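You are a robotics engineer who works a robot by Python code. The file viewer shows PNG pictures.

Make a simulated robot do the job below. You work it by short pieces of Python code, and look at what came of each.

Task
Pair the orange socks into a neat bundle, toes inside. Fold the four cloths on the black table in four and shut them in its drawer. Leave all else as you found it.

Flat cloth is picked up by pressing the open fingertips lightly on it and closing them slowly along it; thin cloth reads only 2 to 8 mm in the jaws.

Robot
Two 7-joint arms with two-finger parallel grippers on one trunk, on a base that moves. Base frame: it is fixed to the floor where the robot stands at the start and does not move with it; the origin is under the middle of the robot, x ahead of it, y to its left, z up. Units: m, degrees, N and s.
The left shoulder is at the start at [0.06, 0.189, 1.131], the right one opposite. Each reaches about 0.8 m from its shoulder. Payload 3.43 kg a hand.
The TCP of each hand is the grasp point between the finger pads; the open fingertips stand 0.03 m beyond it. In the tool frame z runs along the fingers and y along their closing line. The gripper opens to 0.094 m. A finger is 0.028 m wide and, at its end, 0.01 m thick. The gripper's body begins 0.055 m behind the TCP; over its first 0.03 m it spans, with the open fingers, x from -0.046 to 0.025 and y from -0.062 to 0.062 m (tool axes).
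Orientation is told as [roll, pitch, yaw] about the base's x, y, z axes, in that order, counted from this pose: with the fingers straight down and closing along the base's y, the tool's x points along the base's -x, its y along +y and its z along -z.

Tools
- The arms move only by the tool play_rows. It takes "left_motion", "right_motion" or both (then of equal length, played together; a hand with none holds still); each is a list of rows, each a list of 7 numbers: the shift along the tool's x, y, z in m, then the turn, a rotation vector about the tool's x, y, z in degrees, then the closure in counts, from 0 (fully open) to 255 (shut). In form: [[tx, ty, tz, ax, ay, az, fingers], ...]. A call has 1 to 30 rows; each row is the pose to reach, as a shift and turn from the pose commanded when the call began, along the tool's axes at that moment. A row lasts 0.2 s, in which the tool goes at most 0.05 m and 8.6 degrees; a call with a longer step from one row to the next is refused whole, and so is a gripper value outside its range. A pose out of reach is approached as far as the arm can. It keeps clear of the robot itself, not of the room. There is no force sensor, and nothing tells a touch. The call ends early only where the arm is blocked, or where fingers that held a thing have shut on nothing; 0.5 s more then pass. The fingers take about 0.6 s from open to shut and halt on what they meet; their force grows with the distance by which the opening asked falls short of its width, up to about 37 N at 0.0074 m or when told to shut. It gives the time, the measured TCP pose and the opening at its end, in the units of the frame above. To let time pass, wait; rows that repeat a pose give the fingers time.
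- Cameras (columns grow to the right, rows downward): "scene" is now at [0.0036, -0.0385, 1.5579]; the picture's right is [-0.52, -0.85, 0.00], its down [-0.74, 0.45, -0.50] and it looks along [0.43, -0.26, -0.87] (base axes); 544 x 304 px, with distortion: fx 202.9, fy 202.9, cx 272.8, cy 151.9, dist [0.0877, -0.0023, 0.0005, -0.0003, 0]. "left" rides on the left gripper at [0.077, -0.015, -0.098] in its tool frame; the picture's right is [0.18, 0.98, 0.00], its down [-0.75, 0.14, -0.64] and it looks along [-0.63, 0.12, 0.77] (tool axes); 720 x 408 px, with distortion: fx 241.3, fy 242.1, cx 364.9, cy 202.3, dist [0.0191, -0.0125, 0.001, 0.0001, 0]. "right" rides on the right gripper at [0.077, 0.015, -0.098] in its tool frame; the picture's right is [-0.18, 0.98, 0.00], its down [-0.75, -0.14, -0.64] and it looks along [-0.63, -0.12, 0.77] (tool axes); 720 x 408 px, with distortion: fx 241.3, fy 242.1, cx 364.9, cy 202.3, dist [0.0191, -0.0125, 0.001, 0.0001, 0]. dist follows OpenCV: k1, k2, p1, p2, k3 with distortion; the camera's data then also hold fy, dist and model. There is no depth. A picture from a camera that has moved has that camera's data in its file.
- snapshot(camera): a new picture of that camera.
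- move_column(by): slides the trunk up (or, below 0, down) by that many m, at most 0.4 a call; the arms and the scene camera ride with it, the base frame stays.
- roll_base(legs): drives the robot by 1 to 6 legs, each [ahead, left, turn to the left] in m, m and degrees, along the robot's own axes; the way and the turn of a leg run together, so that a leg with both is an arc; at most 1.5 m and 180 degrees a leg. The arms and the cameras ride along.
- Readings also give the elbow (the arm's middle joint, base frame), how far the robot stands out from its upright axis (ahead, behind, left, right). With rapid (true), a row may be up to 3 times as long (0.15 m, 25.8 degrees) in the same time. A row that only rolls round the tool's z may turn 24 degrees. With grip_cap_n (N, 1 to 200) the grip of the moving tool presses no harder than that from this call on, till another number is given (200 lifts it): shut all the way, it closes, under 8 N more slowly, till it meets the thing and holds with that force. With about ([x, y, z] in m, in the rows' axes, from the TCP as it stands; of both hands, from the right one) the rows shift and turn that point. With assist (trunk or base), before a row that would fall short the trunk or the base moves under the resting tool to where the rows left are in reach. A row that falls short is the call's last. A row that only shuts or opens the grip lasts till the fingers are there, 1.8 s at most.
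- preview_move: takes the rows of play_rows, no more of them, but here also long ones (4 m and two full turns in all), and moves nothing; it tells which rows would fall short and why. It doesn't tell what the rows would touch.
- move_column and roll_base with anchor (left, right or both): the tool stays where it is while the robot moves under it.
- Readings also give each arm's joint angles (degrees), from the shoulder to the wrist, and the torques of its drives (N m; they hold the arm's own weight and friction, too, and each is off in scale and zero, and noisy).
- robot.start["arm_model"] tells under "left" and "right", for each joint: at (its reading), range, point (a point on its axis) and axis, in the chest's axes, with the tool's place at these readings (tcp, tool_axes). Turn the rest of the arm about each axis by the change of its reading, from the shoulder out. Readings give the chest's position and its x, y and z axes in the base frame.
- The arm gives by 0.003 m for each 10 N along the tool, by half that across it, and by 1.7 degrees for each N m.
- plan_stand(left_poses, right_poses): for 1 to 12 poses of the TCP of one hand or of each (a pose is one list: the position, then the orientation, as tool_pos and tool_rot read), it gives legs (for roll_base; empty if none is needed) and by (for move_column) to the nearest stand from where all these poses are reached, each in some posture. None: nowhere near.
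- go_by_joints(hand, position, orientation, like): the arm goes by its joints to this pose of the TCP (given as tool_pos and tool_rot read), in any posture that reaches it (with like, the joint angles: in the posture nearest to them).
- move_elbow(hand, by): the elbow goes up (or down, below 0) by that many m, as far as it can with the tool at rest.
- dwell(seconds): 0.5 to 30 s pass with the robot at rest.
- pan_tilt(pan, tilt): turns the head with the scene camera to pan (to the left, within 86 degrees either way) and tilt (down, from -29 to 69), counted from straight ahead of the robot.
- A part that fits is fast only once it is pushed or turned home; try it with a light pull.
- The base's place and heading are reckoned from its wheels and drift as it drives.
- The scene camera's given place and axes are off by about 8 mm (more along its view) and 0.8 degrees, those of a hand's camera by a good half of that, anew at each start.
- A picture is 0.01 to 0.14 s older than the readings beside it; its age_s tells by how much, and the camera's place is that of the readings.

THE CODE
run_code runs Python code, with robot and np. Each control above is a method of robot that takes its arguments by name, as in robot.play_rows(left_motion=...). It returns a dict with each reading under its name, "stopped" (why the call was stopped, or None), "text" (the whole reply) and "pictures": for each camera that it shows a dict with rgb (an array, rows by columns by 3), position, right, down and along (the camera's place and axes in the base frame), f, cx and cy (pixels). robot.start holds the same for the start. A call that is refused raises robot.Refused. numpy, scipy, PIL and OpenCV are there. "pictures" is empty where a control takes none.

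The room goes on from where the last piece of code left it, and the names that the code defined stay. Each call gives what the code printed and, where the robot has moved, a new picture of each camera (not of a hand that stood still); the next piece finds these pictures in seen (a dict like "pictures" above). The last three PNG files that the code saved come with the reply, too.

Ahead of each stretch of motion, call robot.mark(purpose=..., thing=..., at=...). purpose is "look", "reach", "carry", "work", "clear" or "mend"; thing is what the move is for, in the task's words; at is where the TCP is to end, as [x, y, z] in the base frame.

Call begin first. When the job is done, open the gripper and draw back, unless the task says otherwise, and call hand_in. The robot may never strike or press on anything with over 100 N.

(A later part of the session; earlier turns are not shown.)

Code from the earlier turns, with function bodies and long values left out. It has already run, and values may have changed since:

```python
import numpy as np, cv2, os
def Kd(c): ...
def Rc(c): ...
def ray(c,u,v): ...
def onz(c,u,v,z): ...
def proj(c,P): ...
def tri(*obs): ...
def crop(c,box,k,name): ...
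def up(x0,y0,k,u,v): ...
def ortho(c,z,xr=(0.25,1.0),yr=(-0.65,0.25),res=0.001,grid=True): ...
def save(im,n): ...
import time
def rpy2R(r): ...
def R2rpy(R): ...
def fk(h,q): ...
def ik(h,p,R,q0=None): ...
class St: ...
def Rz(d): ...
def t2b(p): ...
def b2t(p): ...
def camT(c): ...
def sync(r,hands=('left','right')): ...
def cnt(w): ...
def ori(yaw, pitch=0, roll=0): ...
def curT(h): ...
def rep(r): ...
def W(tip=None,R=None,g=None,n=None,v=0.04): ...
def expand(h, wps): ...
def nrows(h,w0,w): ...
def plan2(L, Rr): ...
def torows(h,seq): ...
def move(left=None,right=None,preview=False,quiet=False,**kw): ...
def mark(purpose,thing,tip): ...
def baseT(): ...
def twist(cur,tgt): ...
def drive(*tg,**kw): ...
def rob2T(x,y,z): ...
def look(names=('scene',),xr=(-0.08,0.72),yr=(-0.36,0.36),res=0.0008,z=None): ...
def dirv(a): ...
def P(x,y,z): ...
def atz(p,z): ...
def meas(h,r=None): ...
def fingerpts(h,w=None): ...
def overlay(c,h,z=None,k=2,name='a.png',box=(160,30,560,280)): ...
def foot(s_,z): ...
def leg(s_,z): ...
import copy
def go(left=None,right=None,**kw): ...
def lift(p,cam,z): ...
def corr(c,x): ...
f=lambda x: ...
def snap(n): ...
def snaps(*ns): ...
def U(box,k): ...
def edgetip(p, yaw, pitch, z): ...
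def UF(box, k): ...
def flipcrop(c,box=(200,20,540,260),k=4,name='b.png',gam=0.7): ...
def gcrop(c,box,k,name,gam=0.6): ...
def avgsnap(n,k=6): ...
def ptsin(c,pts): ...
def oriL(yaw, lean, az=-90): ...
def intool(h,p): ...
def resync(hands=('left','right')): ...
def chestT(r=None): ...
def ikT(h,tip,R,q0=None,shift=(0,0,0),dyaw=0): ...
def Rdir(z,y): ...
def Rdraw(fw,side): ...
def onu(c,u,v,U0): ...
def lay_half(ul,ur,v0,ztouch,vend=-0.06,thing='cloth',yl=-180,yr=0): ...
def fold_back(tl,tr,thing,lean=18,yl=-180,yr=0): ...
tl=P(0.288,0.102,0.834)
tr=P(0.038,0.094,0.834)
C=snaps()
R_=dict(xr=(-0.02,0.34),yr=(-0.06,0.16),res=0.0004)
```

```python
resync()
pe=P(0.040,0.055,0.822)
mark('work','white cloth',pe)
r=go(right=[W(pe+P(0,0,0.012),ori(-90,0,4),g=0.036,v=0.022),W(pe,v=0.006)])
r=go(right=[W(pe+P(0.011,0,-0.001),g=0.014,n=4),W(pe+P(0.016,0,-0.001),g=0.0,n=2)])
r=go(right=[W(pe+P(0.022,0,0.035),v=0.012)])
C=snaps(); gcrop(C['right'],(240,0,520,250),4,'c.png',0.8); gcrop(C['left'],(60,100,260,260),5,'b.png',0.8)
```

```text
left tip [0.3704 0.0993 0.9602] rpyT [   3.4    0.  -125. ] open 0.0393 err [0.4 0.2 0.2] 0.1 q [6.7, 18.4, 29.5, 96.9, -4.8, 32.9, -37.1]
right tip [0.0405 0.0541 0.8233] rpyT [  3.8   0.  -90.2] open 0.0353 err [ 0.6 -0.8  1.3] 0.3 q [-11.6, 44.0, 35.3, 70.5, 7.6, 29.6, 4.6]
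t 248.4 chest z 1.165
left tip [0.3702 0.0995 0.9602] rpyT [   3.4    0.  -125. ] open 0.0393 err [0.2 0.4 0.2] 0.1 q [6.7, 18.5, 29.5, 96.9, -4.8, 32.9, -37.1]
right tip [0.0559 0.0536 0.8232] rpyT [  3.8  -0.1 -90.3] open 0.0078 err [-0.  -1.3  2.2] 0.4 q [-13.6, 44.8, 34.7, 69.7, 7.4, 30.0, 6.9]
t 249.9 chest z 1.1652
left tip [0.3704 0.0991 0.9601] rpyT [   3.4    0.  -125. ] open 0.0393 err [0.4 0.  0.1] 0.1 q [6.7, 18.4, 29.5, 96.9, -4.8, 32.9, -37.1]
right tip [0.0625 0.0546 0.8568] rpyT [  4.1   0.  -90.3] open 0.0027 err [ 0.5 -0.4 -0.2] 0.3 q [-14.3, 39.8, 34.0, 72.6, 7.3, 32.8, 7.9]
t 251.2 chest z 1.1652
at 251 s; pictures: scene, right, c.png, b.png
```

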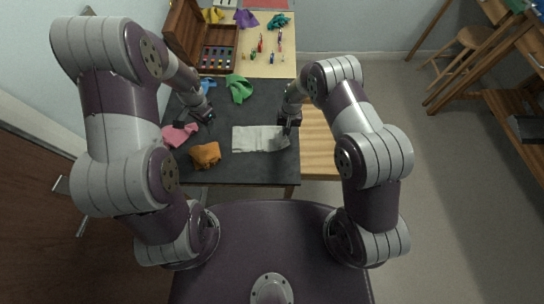

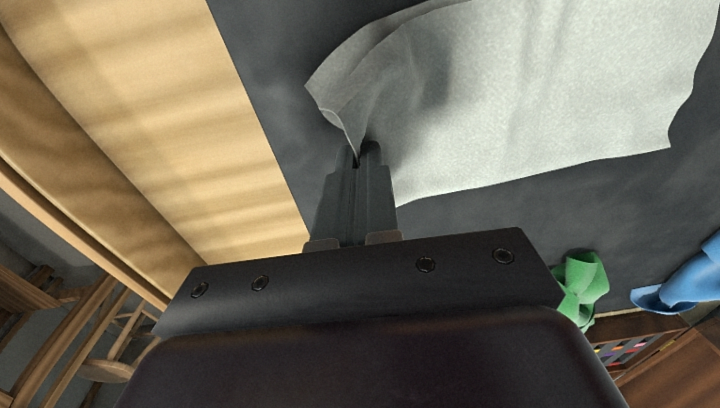

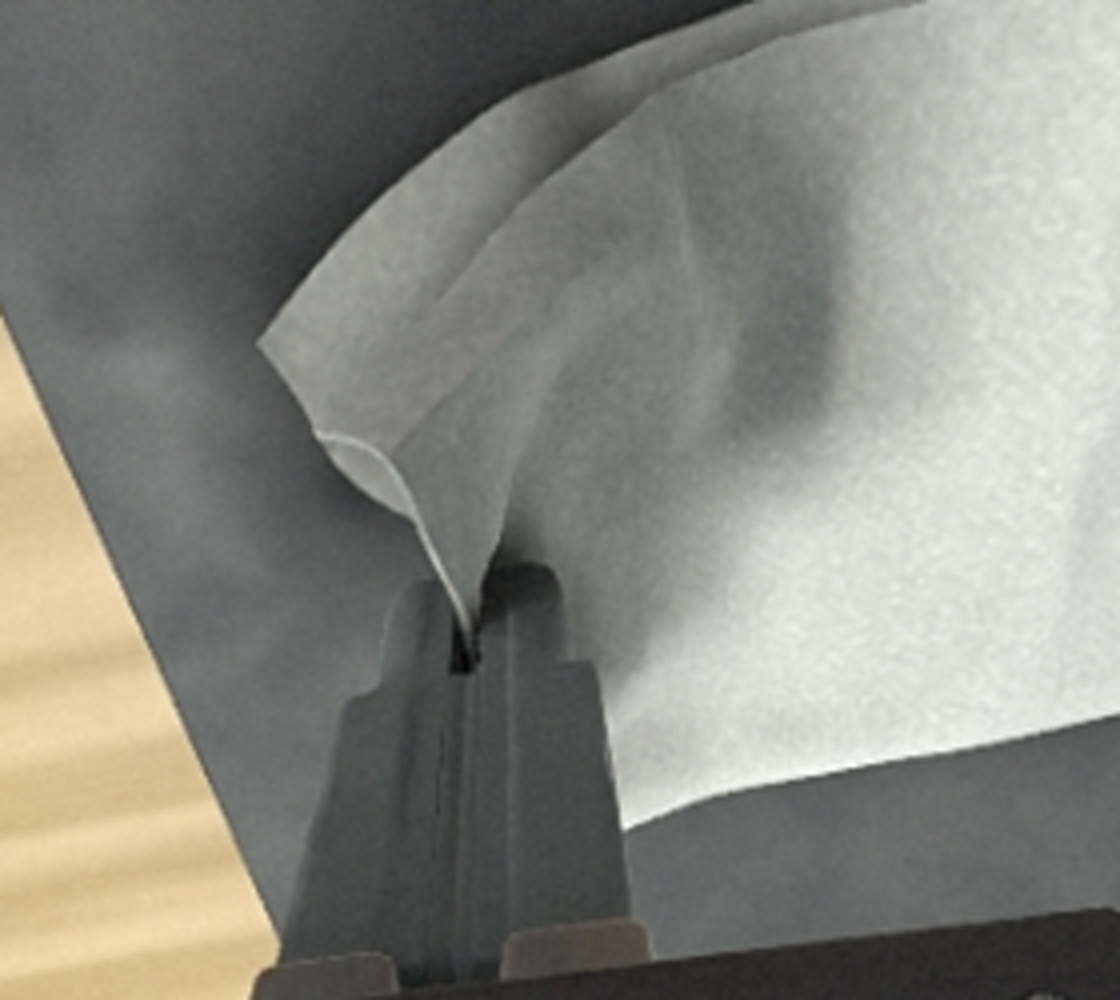

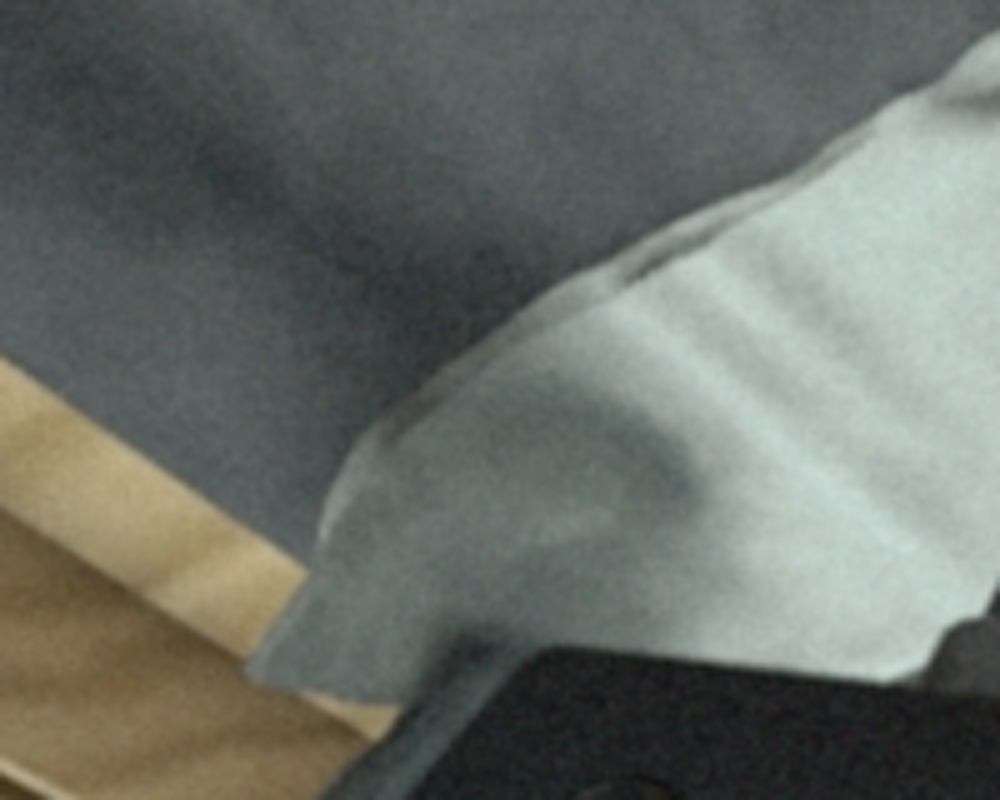

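```python
mark('carry','white cloth',P(-0.125,0.03,0.97))
r=go(right=[W(P(0.10,0.06,0.96),ori(-92,3,0),v=0.028),W(P(0.11,0.085,1.095),oriL(-115,16,-85),v=0.028)])
time.sleep(1)
C=snaps(); gcrop(C['right'],(240,0,520,250),4,'c.png',0.8); gcrop(C['scene'],(230,70,340,170),8,'a.png',0.7); gcrop(C['left'],(0,80,300,330),4,'b.png',0.7)
```

```text
left tip [0.3704 0.099  0.96  ] rpyT [   3.4    0.  -125. ] open 0.0393 err [ 0.4 -0.1  0. ] 0.1 q [6.7, 18.6, 29.4, 96.7, -4.8, 33.0, -37.1]
right tip [0.11   0.0847 1.0953] rpyT [   8.2  -13.7 -116.3] open 0.0025 err [ 0.  -0.3  0.3] 0.3 q [-26.5, 4.8, 27.6, 90.3, -8.3, 42.7, 56.6]
t 253.4 chest z 1.165
at 255 s; pictures: scene, right, c.png, a.png, b.png
```

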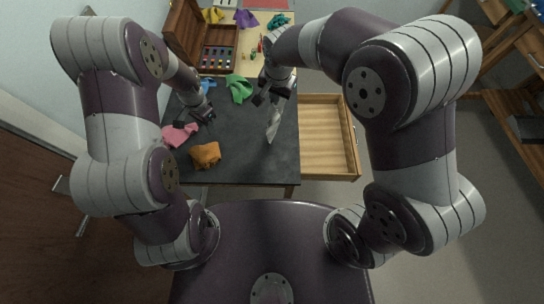

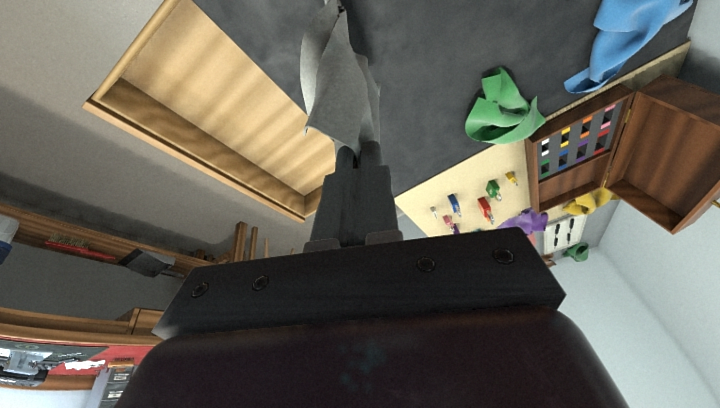

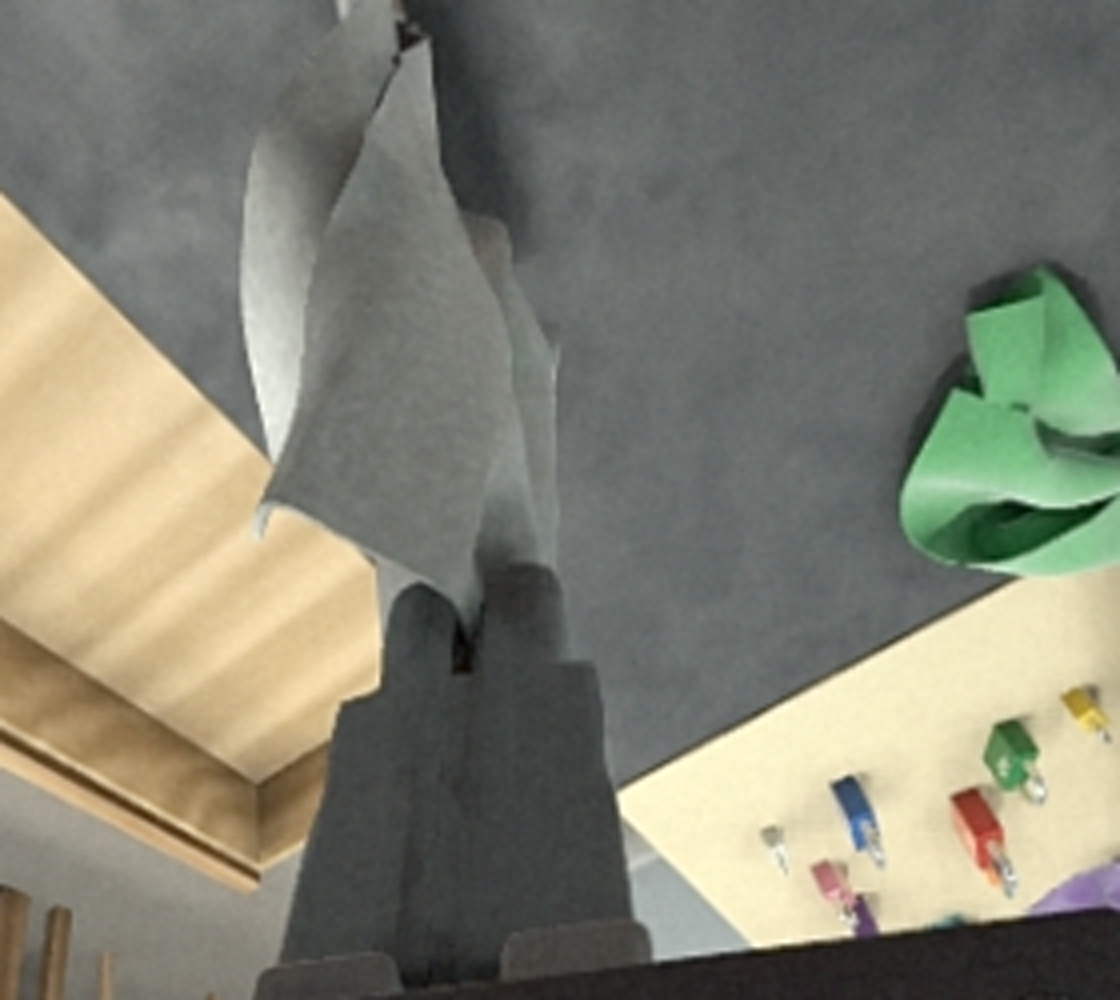

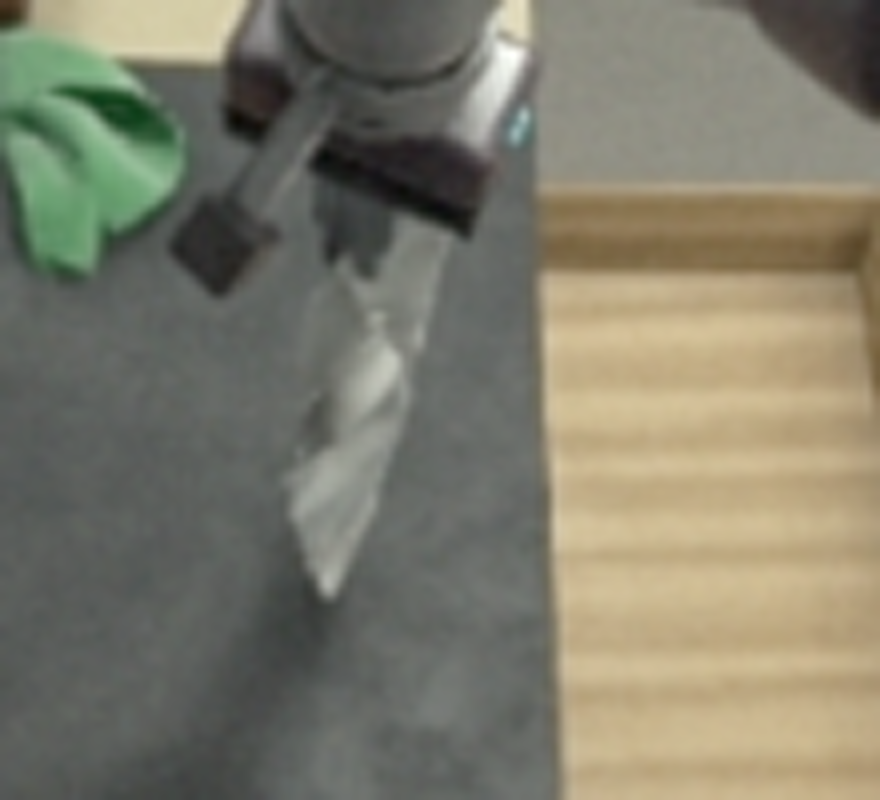

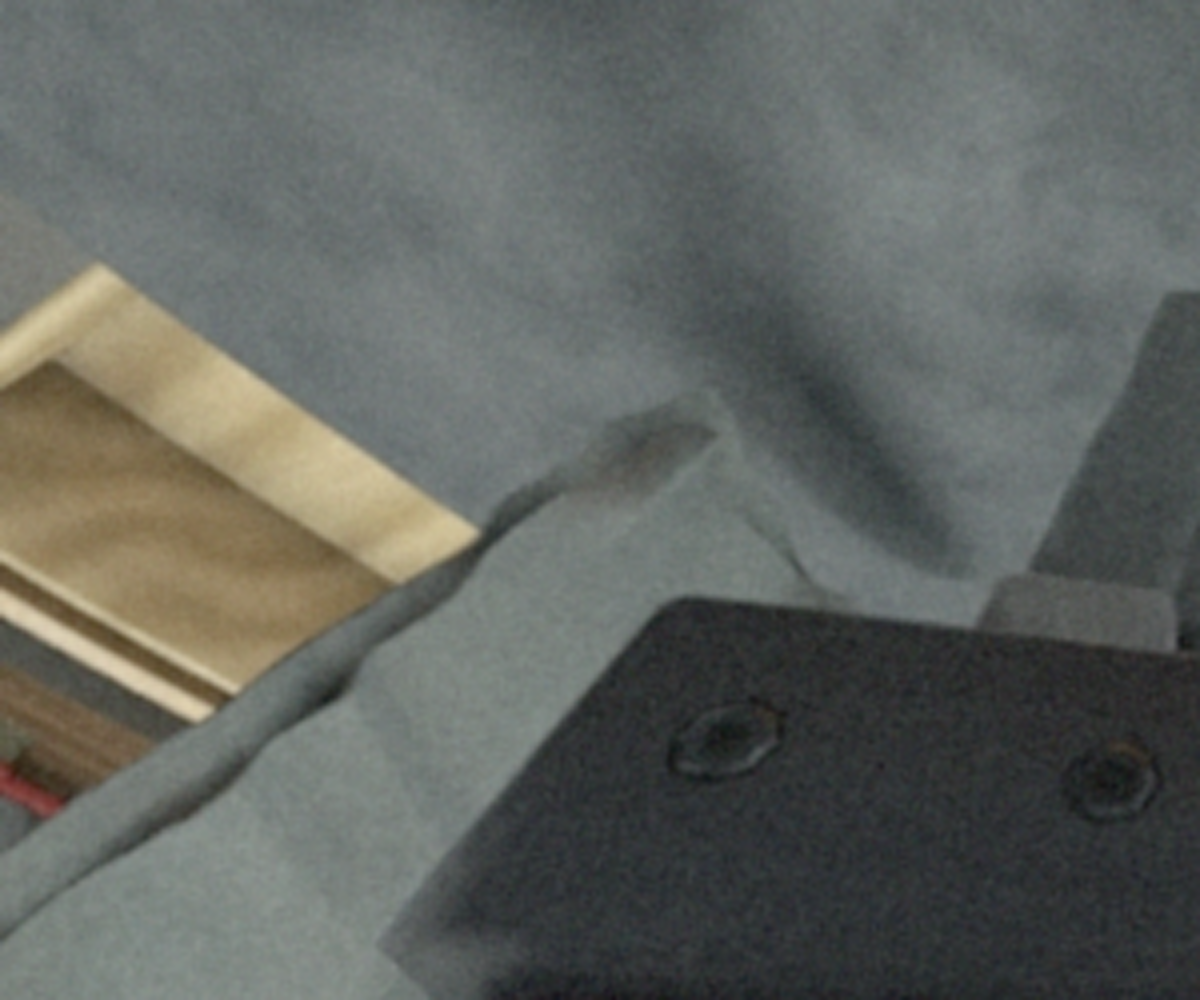

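```python
ud=-0.135
mark('carry','white cloth',P(ud,-0.17,0.82))
r=go(right=[W(P(-0.03,0.065,1.09),oriL(-155,15,-90),v=0.03),W(P(ud,0.05,1.06),ori(-182,0,14),v=0.028),W(P(ud,0.04,0.975),v=0.022),W(n=2)],quiet=True)
mark('work','white cloth',P(ud,-0.18,0.82))
r=go(right=[W(P(ud,0.005,0.94),ori(-182,0,14),v=0.018),W(P(ud-0.002,-0.08,0.872),ori(-182,0,20),v=0.02),W(P(ud-0.004,-0.185,0.815),ori(-182,0,34),v=0.02)])
C=snaps(); gcrop(C['scene'],(280,80,380,190),8,'a.png',0.9)
RD=dict(xr=(-0.28,0.04),yr=(-0.26,0.24),res=0.0005)
save(np.vstack([ortho(C['right'],0.705,**RD),ortho(C['scene'],0.705,**RD)]),'b.png')
```

```text
left tip [0.3699 0.0992 0.9603] rpyT [   3.5    0.  -125. ] open 0.0393 err [-0.2  0.1  0.3] 0.1 q [6.8, 18.2, 29.5, 97.1, -4.8, 32.8, -37.1]
right tip [-0.1402 -0.1846  0.8149] rpyT [ 34.1   0.2 177.8] open 0.0025 err [-1.2  0.4 -0.2] 0.3 q [7.5, 77.1, 17.3, 34.5, 11.6, 17.3, 74.1]
t 261.6 chest z 1.1651
at 262 s; pictures: scene, right, a.png, b.png
```

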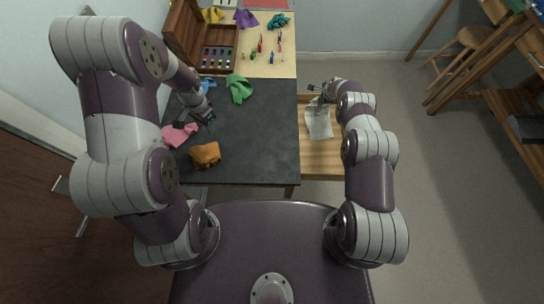

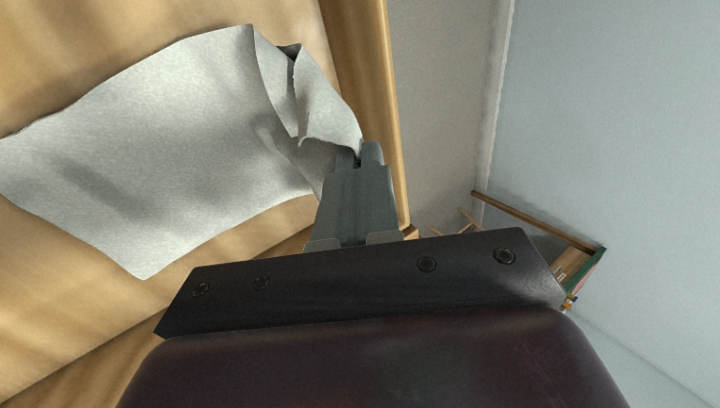

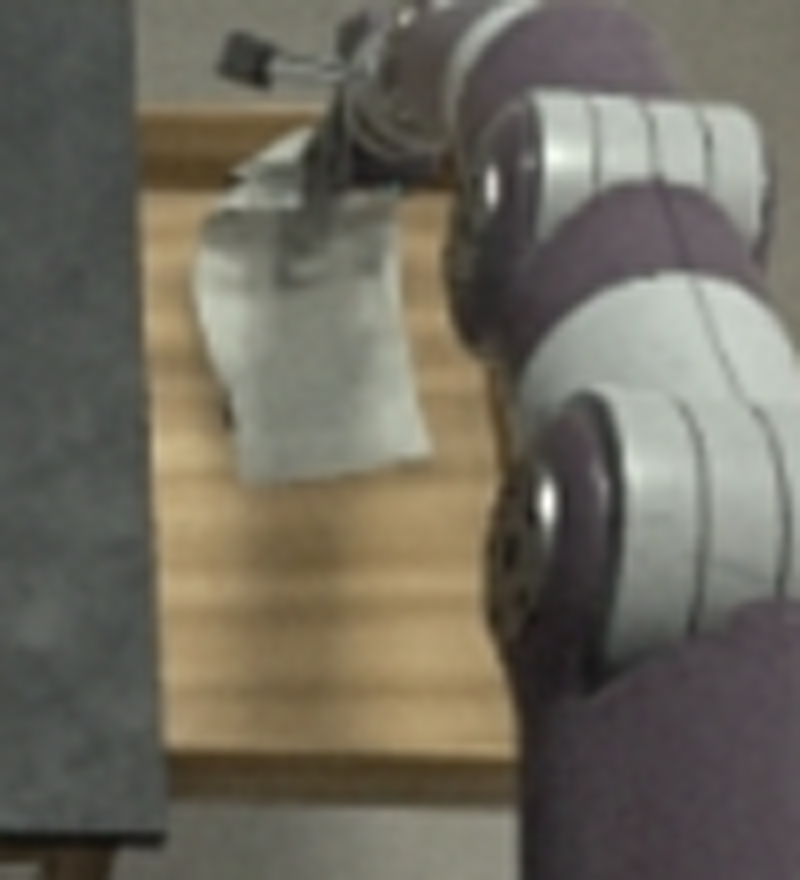

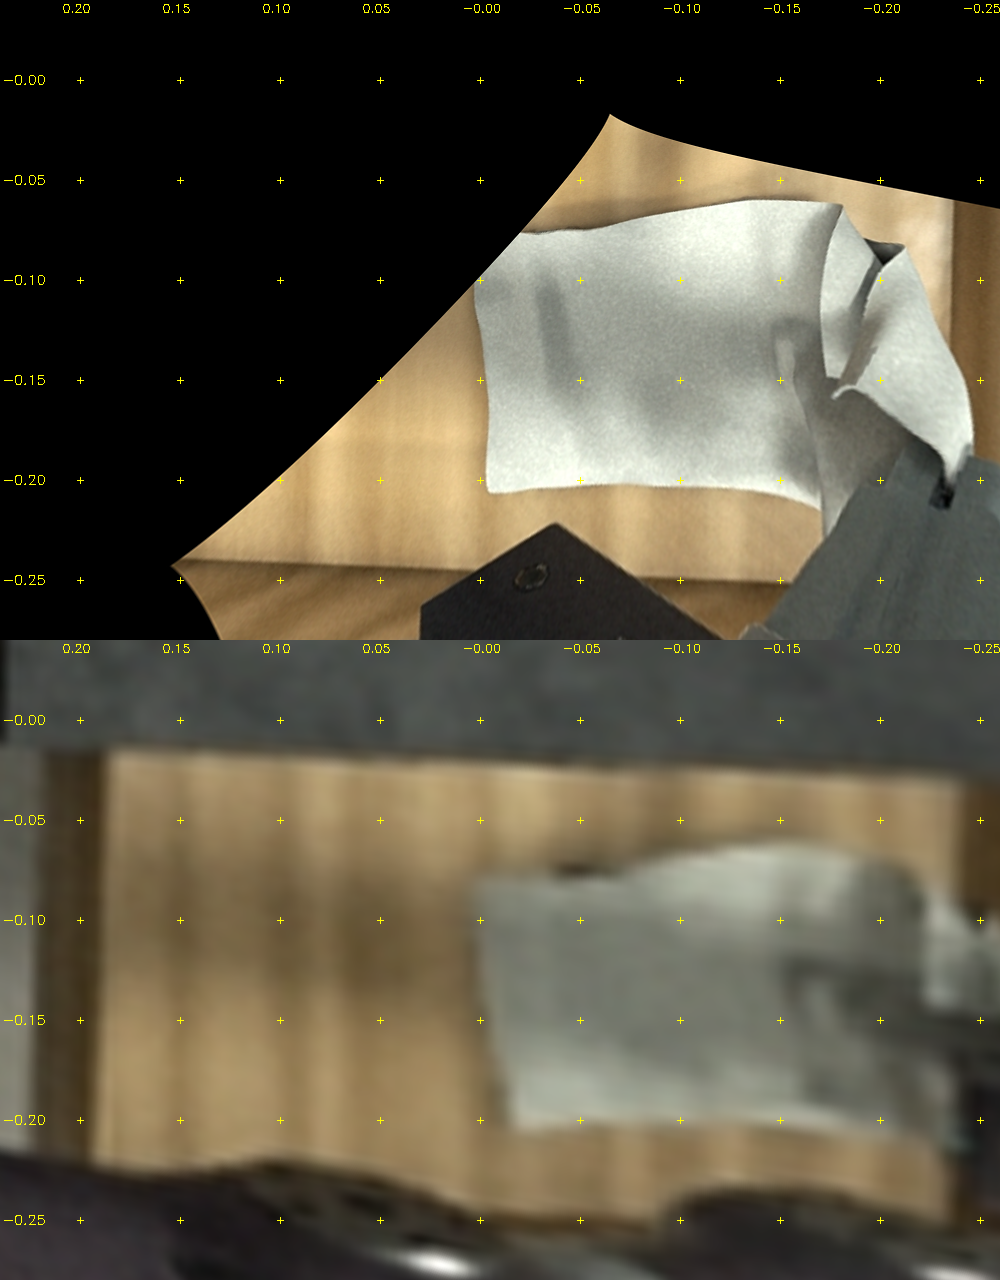

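```python
print(curT('left'),curT('right'))
cs=snap('scene'); cr=snap('right')
m=gcrop(cs,(260,60,400,200),6,'s.png',0.8)
save(cr['rgb'],'r.png')
```

```text
(array([0.36853527, 0.10011836, 0.9899    ]), array([[ 5.72145873e-01,  8.18708267e-01,  4.86402335e-02],
       [ 8.20151876e-01, -5.71138798e-01, -3.39318969e-02],
       [-6.93889390e-18,  5.93063736e-02, -9.98239828e-01]])) (array([-0.13841453, -0.16823443,  0.83987113]), array([[ 9.99390827e-01, -2.89329940e-02, -1.95155509e-02],
       [-3.48994967e-02, -8.28532545e-01, -5.58852258e-01],
       [ 6.43456650e-19,  5.59192903e-01, -8.29037573e-01]]))
at 262 s; pictures: s.png, r.png
```

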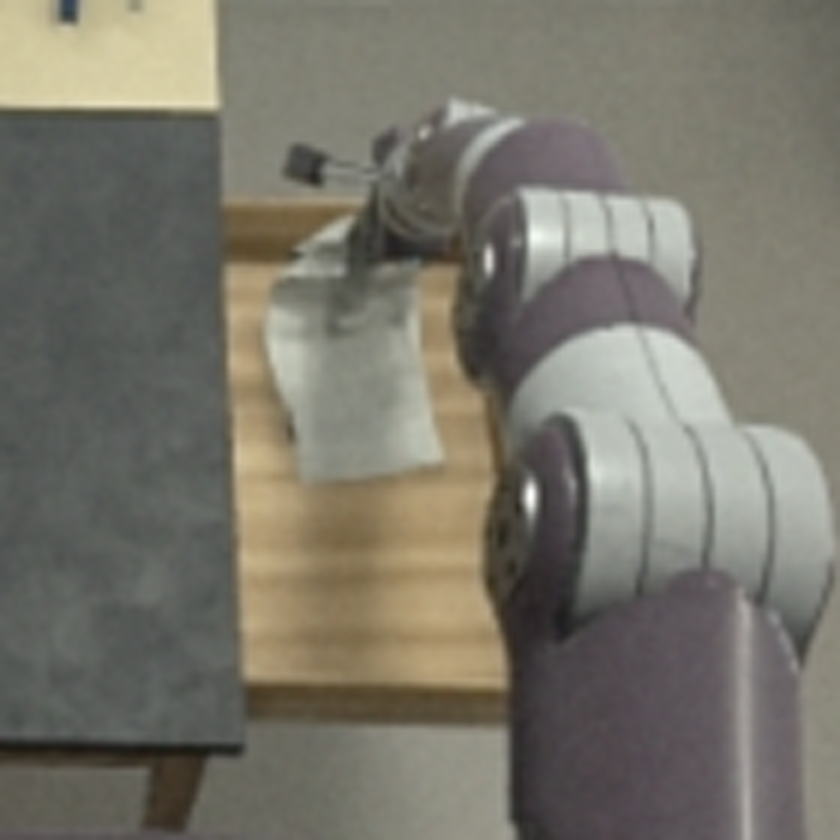

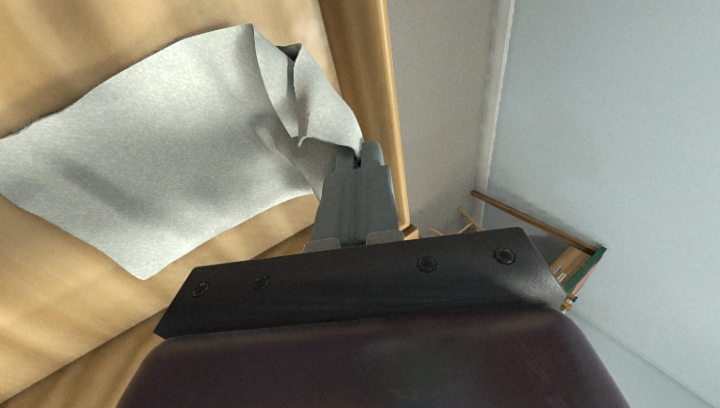

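```python
mark('work','white cloth',P(-0.139,-0.02,0.715))
r=go(right=[W(P(-0.139,-0.125,0.822),ori(-182,0,36),v=0.02),W(P(-0.139,-0.06,0.80),ori(-182,0,38),v=0.02),W(P(-0.139,-0.028,0.772),ori(-182,0,38),v=0.016)])
cs=snap('scene'); cr=snap('right')
m=gcrop(cs,(270,70,390,190),7,'s.png',0.8)
m2=gcrop(cr,(0,0,480,300),2,'r.png',0.8)
```

```text
left tip [0.3698 0.0989 0.9602] rpyT [   3.4    0.  -125. ] open 0.0393 err [-0.2 -0.1  0.2] 0.1 q [6.7, 18.0, 30.8, 96.1, -4.8, 32.9, -37.1]
right tip [-0.1395 -0.0279  0.7717] rpyT [ 38.2   0.2 177.9] open 0.0025 err [-0.6  0.2 -0.3] 0.3 q [10.9, 38.5, 95.7, 9.8, 107.4, 6.3, -24.9]
t 264.6 chest z 1.1669
at 265 s; pictures: scene, right, s.png, r.png
```

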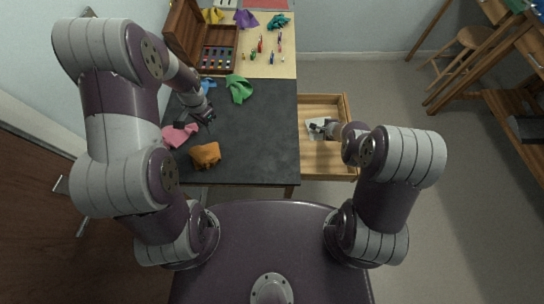

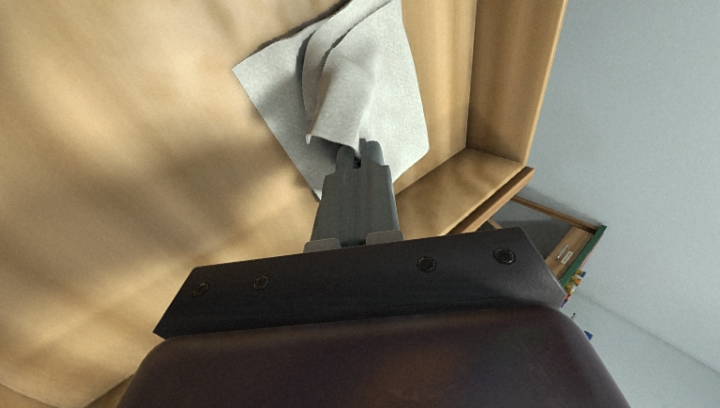

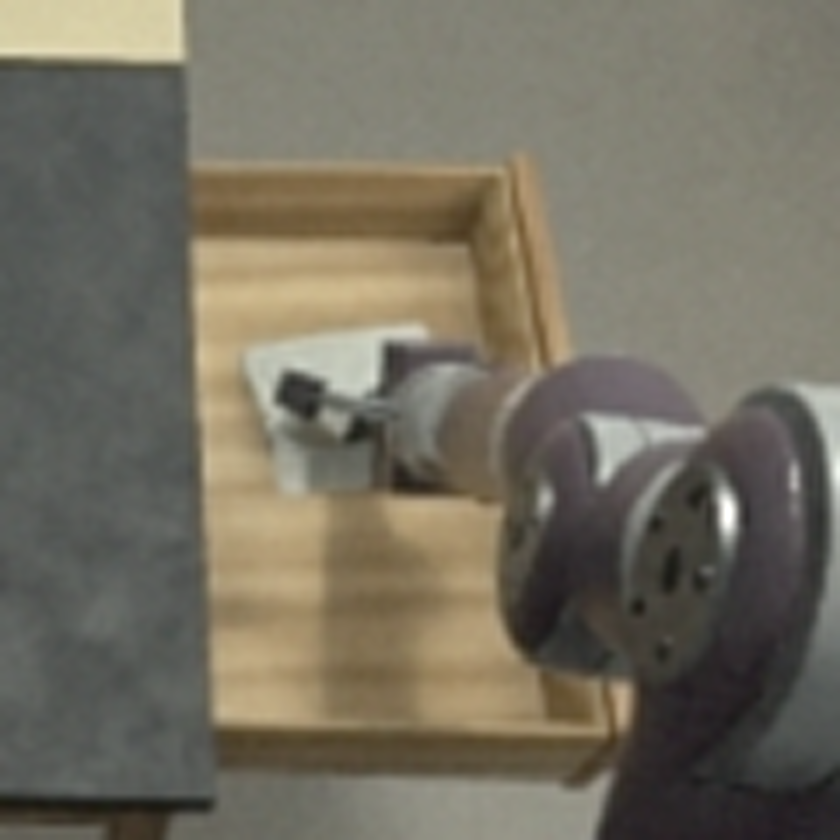

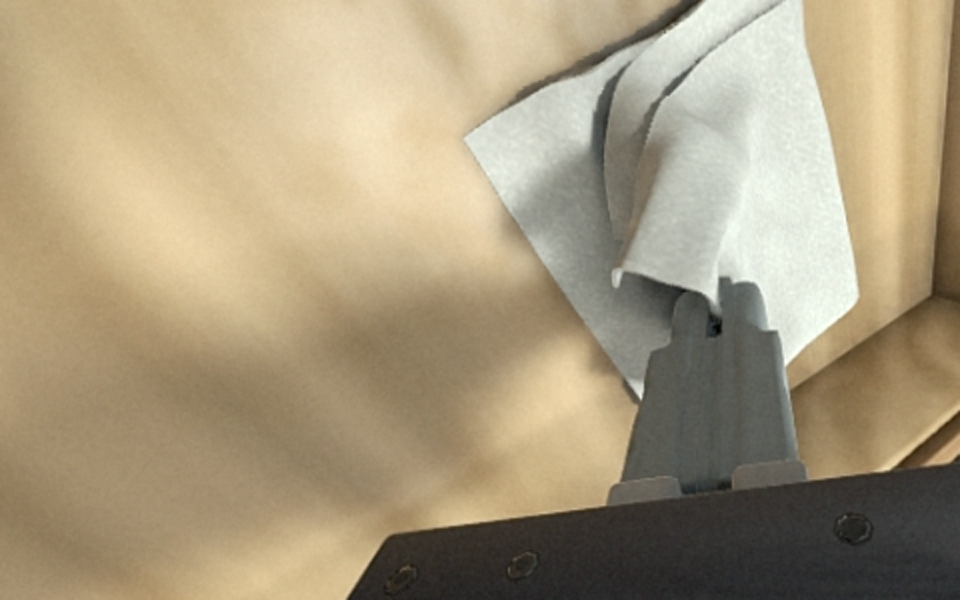

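```python
print(cr['position'])
for z in (0.705,0.72,0.74,0.76,0.78):
    print(z, onz(cr,308,140,z), onz(cr,306,122,z))
print('free corner',onz(cr,232,68,0.707),onz(cr,320,198,0.707),'fold',onz(cr,428,150,0.715))
m2=gcrop(cr,(220,0,440,220),4,'r.png',1.3)
m=gcrop(cs,(295,105,345,150),18,'s.png',1.3)
```

```text
[-0.06149978  0.03613622  0.8819    ]
0.705 [-0.13858573 -0.02405963  0.705     ] [-0.12538625 -0.0279548   0.705     ]
0.72 [-0.13204933 -0.0189554   0.72      ] [-0.11996908 -0.02252028  0.72      ]
0.74 [-0.12333413 -0.01214976  0.74      ] [-0.11274619 -0.01527427  0.74      ]
0.76 [-0.11461893 -0.00534413  0.76      ] [-0.1055233  -0.00802825  0.76      ]
0.78 [-0.10590373  0.00146151  0.78      ] [-0.09830041 -0.00078223  0.78      ]
free corner [-0.07848559  0.00309843  0.707     ] [-0.19103103 -0.01330905  0.707     ] fold [-0.20965235 -0.14867796  0.715     ]
at 265 s; pictures: r.png, s.png
```

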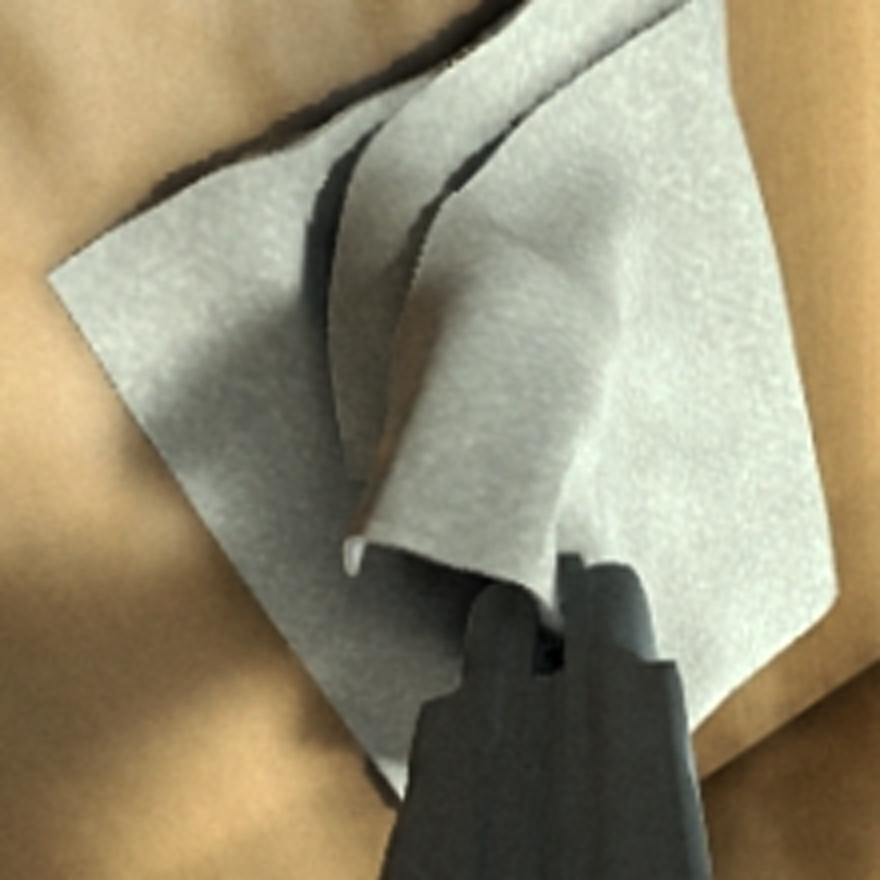

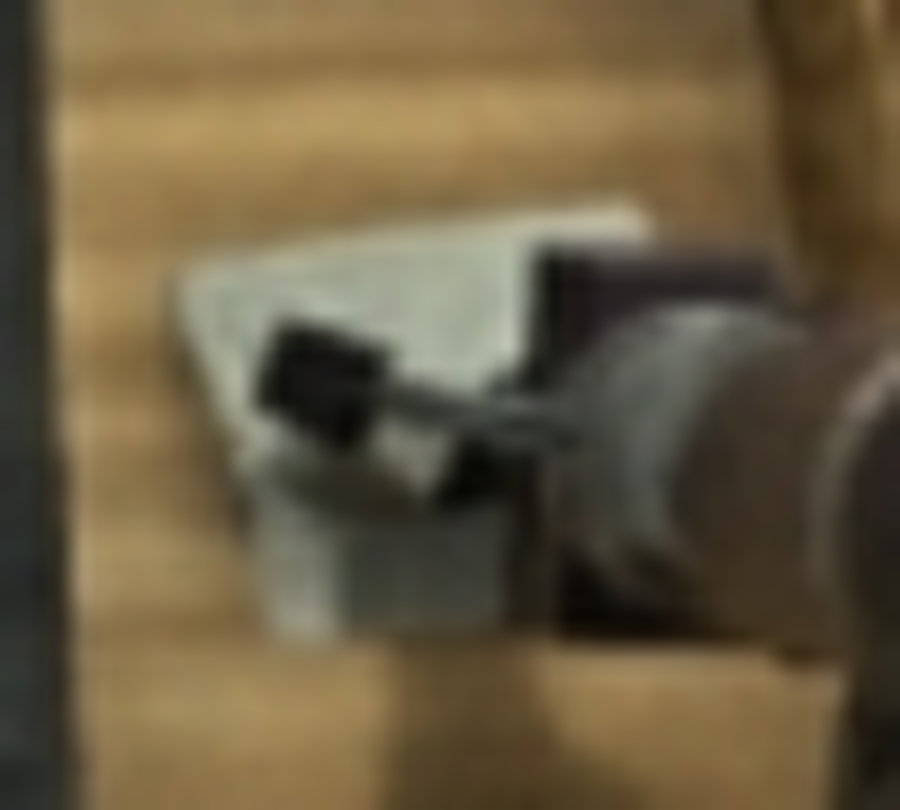

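```python
r=go(right=[W(P(-0.137,-0.012,0.752),ori(-182,0,34),v=0.012),W(P(-0.141,-0.016,0.735),ori(-182,0,32),v=0.01)])
cs=snap('scene'); cr=snap('right')
m2=gcrop(cr,(220,0,460,220),4,'r.png',1.3)
m=gcrop(cs,(295,105,345,150),18,'s.png',1.3)
```

```text
left tip [0.3697 0.0989 0.9602] rpyT [   3.5    0.  -125. ] open 0.0393 err [-0.3 -0.1  0.2] 0.1 q [6.7, 18.0, 30.8, 96.1, -4.8, 32.9, -37.1]
right tip [-0.141  -0.0167  0.7351] rpyT [3.230e+01 1.000e-01 1.779e+02] open 0.0025 err [-0.  -0.6  0.1] 0.3 q [11.0, 46.3, 83.0, 20.0, 104.1, 5.3, -22.1]
t 266.1 chest z 1.1669
at 266 s; pictures: scene, right, r.png, s.png
```

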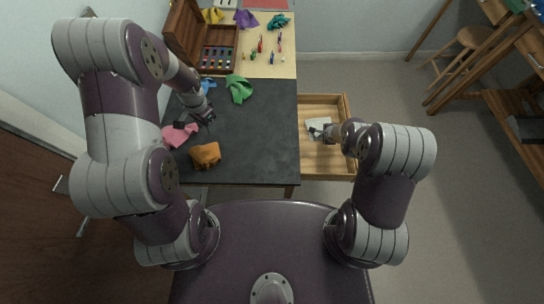

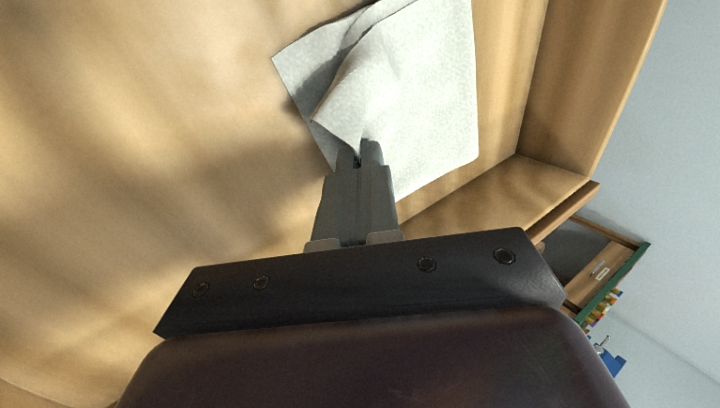

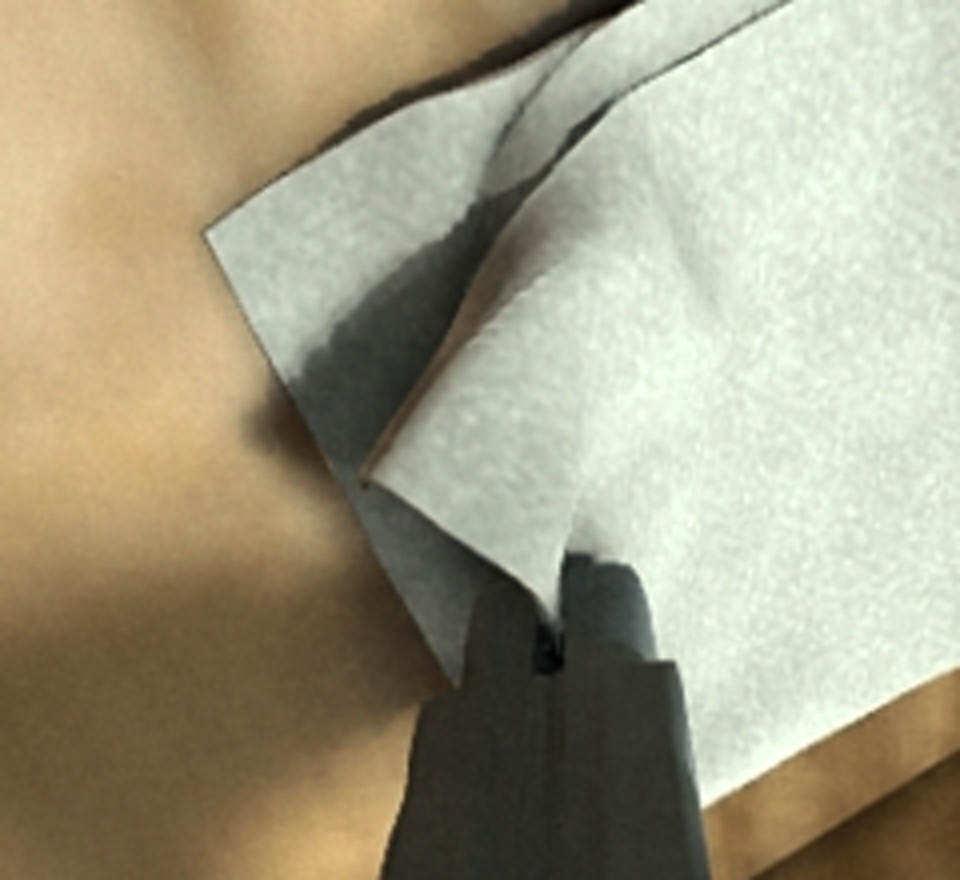

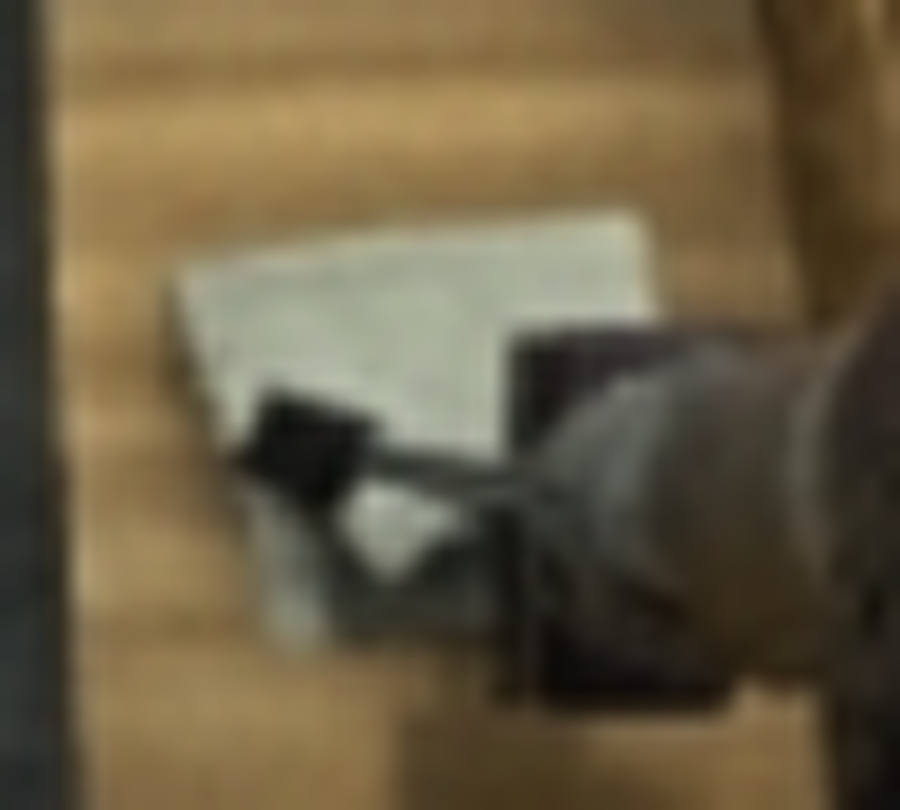

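```python
print(onz(cr,311,120,0.735),onz(cr,311,120,0.725),onz(cr,311,120,0.745))
r=go(right=[W(P(-0.168,-0.022,0.730),ori(-182,0,30),v=0.01)])
cs=snap('scene'); cr=snap('right')
m2=gcrop(cr,(220,0,480,220),4,'r.png',1.3)
m=gcrop(cs,(295,105,345,150),18,'s.png',1.3)
```

```text
[-0.1039506  0.004872   0.735    ] [-0.10743678  0.00213622  0.725     ] [-0.10046441  0.00760777  0.745     ]
left tip [0.3695 0.099  0.9602] rpyT [   3.5    0.  -125. ] open 0.0393 err [-0.5 -0.1  0.2] 0.1 q [6.7, 17.9, 30.8, 96.1, -4.8, 32.9, -37.1]
right tip [-0.1682 -0.0218  0.73  ] rpyT [ 30.3   0.2 177.9] open 0.0025 err [-0.2  0.3 -0.1] 0.4 q [14.5, 51.3, 69.8, 30.3, 99.3, 6.9, -20.6]
t 267.1 chest z 1.1669
at 267 s; pictures: scene, right, r.png, s.png
```

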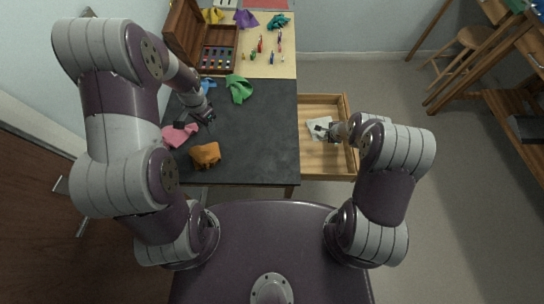

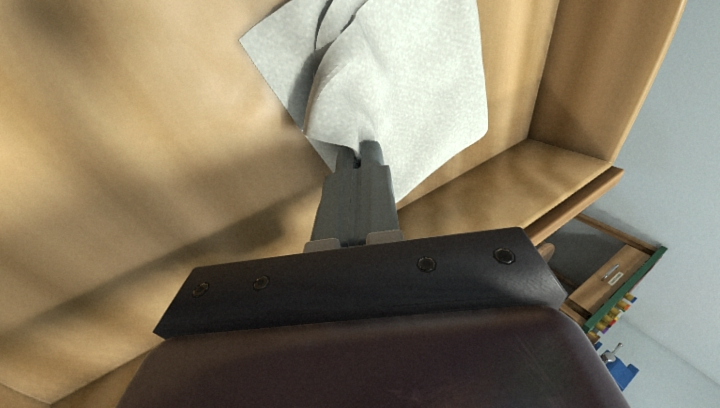

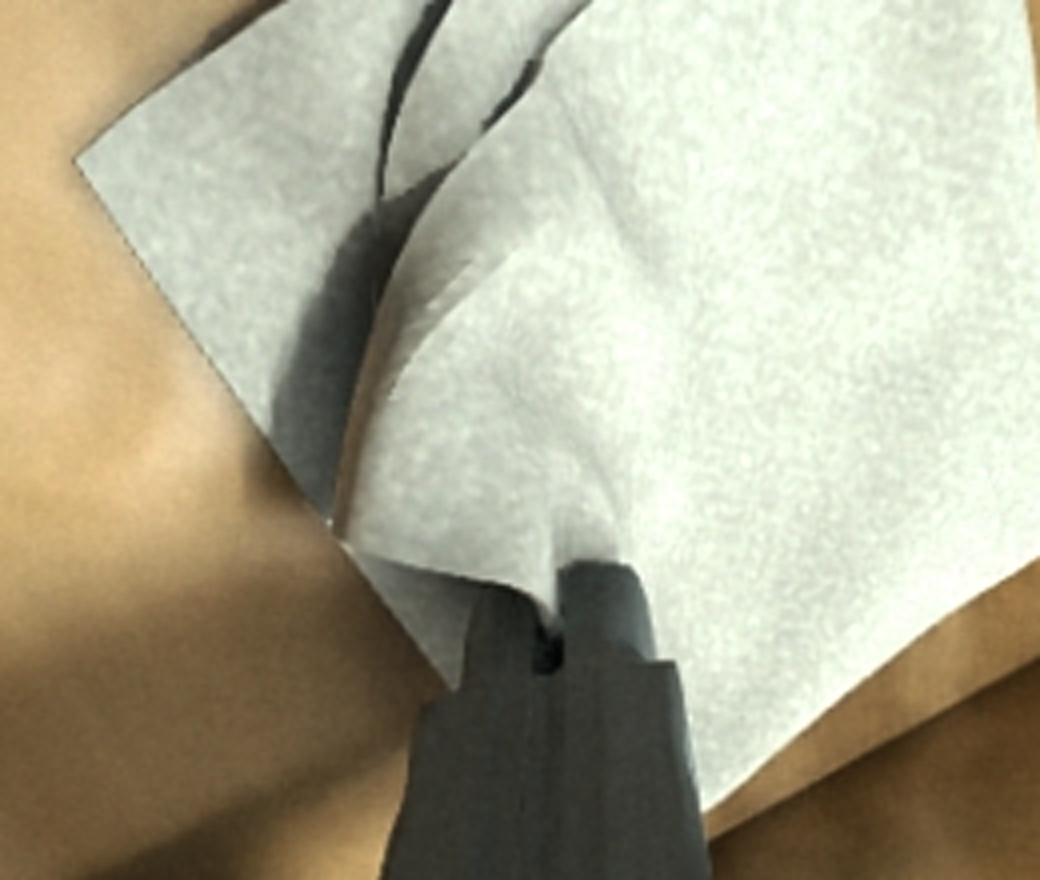

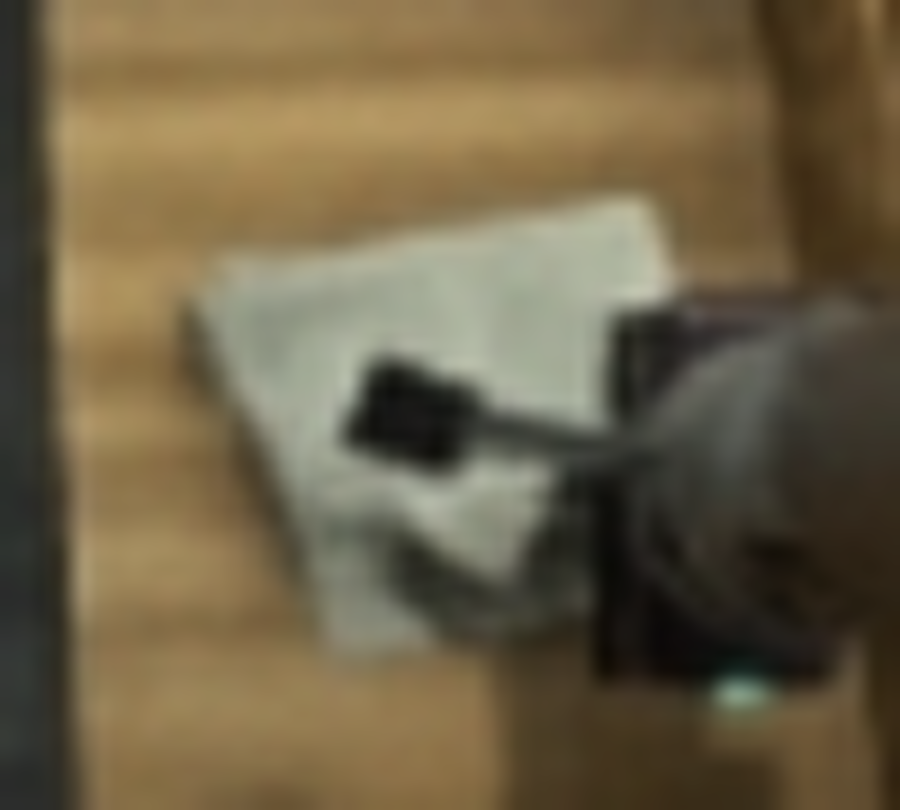

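```python
print(tri((cr,304,133),(cs,*m(510,585))))
print('lower corner',tri((cr,239,40),(cs,*m(325,660))), onz(cr,239,40,0.707), onz(cs,*m(325,660),0.707))
print('fold',onz(cr,486,134,0.715),onz(cs,*m(645,195),0.715),onz(cs,*m(200,290),0.715))
print(onz(cr,334,172,0.707), onz(cr,395,202,0.71))
```

```text
(array([-0.13781877,  0.00453965,  0.73413024]), [0.0033, 0.0033])
lower corner (array([-0.09415211,  0.01119994,  0.7068613 ]), [0.0006, 0.0006]) [-0.09470326  0.01146929  0.707     ] [-0.09356663  0.01102049  0.707     ]
fold [-0.20889086 -0.1516611   0.715     ] [-0.20481618 -0.14587177  0.715     ] [-0.06754024 -0.11322715  0.715     ]
[-0.17771651 -0.00892378  0.707     ] [-0.2301475  -0.05019851  0.71      ]
at 267 s; pictures: none, as the robot has not moved
```

```python
def prev(h,ws):
    seq=expand(h,copy.deepcopy(ws)); N=len(seq)
    idx=np.unique(np.linspace(0,N-1,min(N,30)).round().astype(int))
    pr=robot.preview_move(**{h+'_motion':torows(h,[seq[i] for i in idx])})
    return pr['text'][:500]
for lean in (15,8,0,-10):
    print(lean,prev('right',[W(P(-0.158,-0.045,0.77),ori(-172,0,20),v=0.02),W(P(-0.152,-0.075,0.775),ori(-170,0,lean),v=0.02)]))
```

```text
15 every row is in reach
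8 every row is in reach
0 every row is in reach
-10 right hand would fall short: row 6, 7 (row 6: joint 6 at its end (1 is at the shoulder); short by 0.003 m and 2.0 degrees; no clear posture reaches the last pose from here; it does with the base 0.1 m ahead and 0.0 to the left; it does with the tool turned by [-28.0, -12.0, 0.0] degrees about the base axes; with assist the robot looks for a place from which the rows are in reach)
at 267 s; pictures: scene
```

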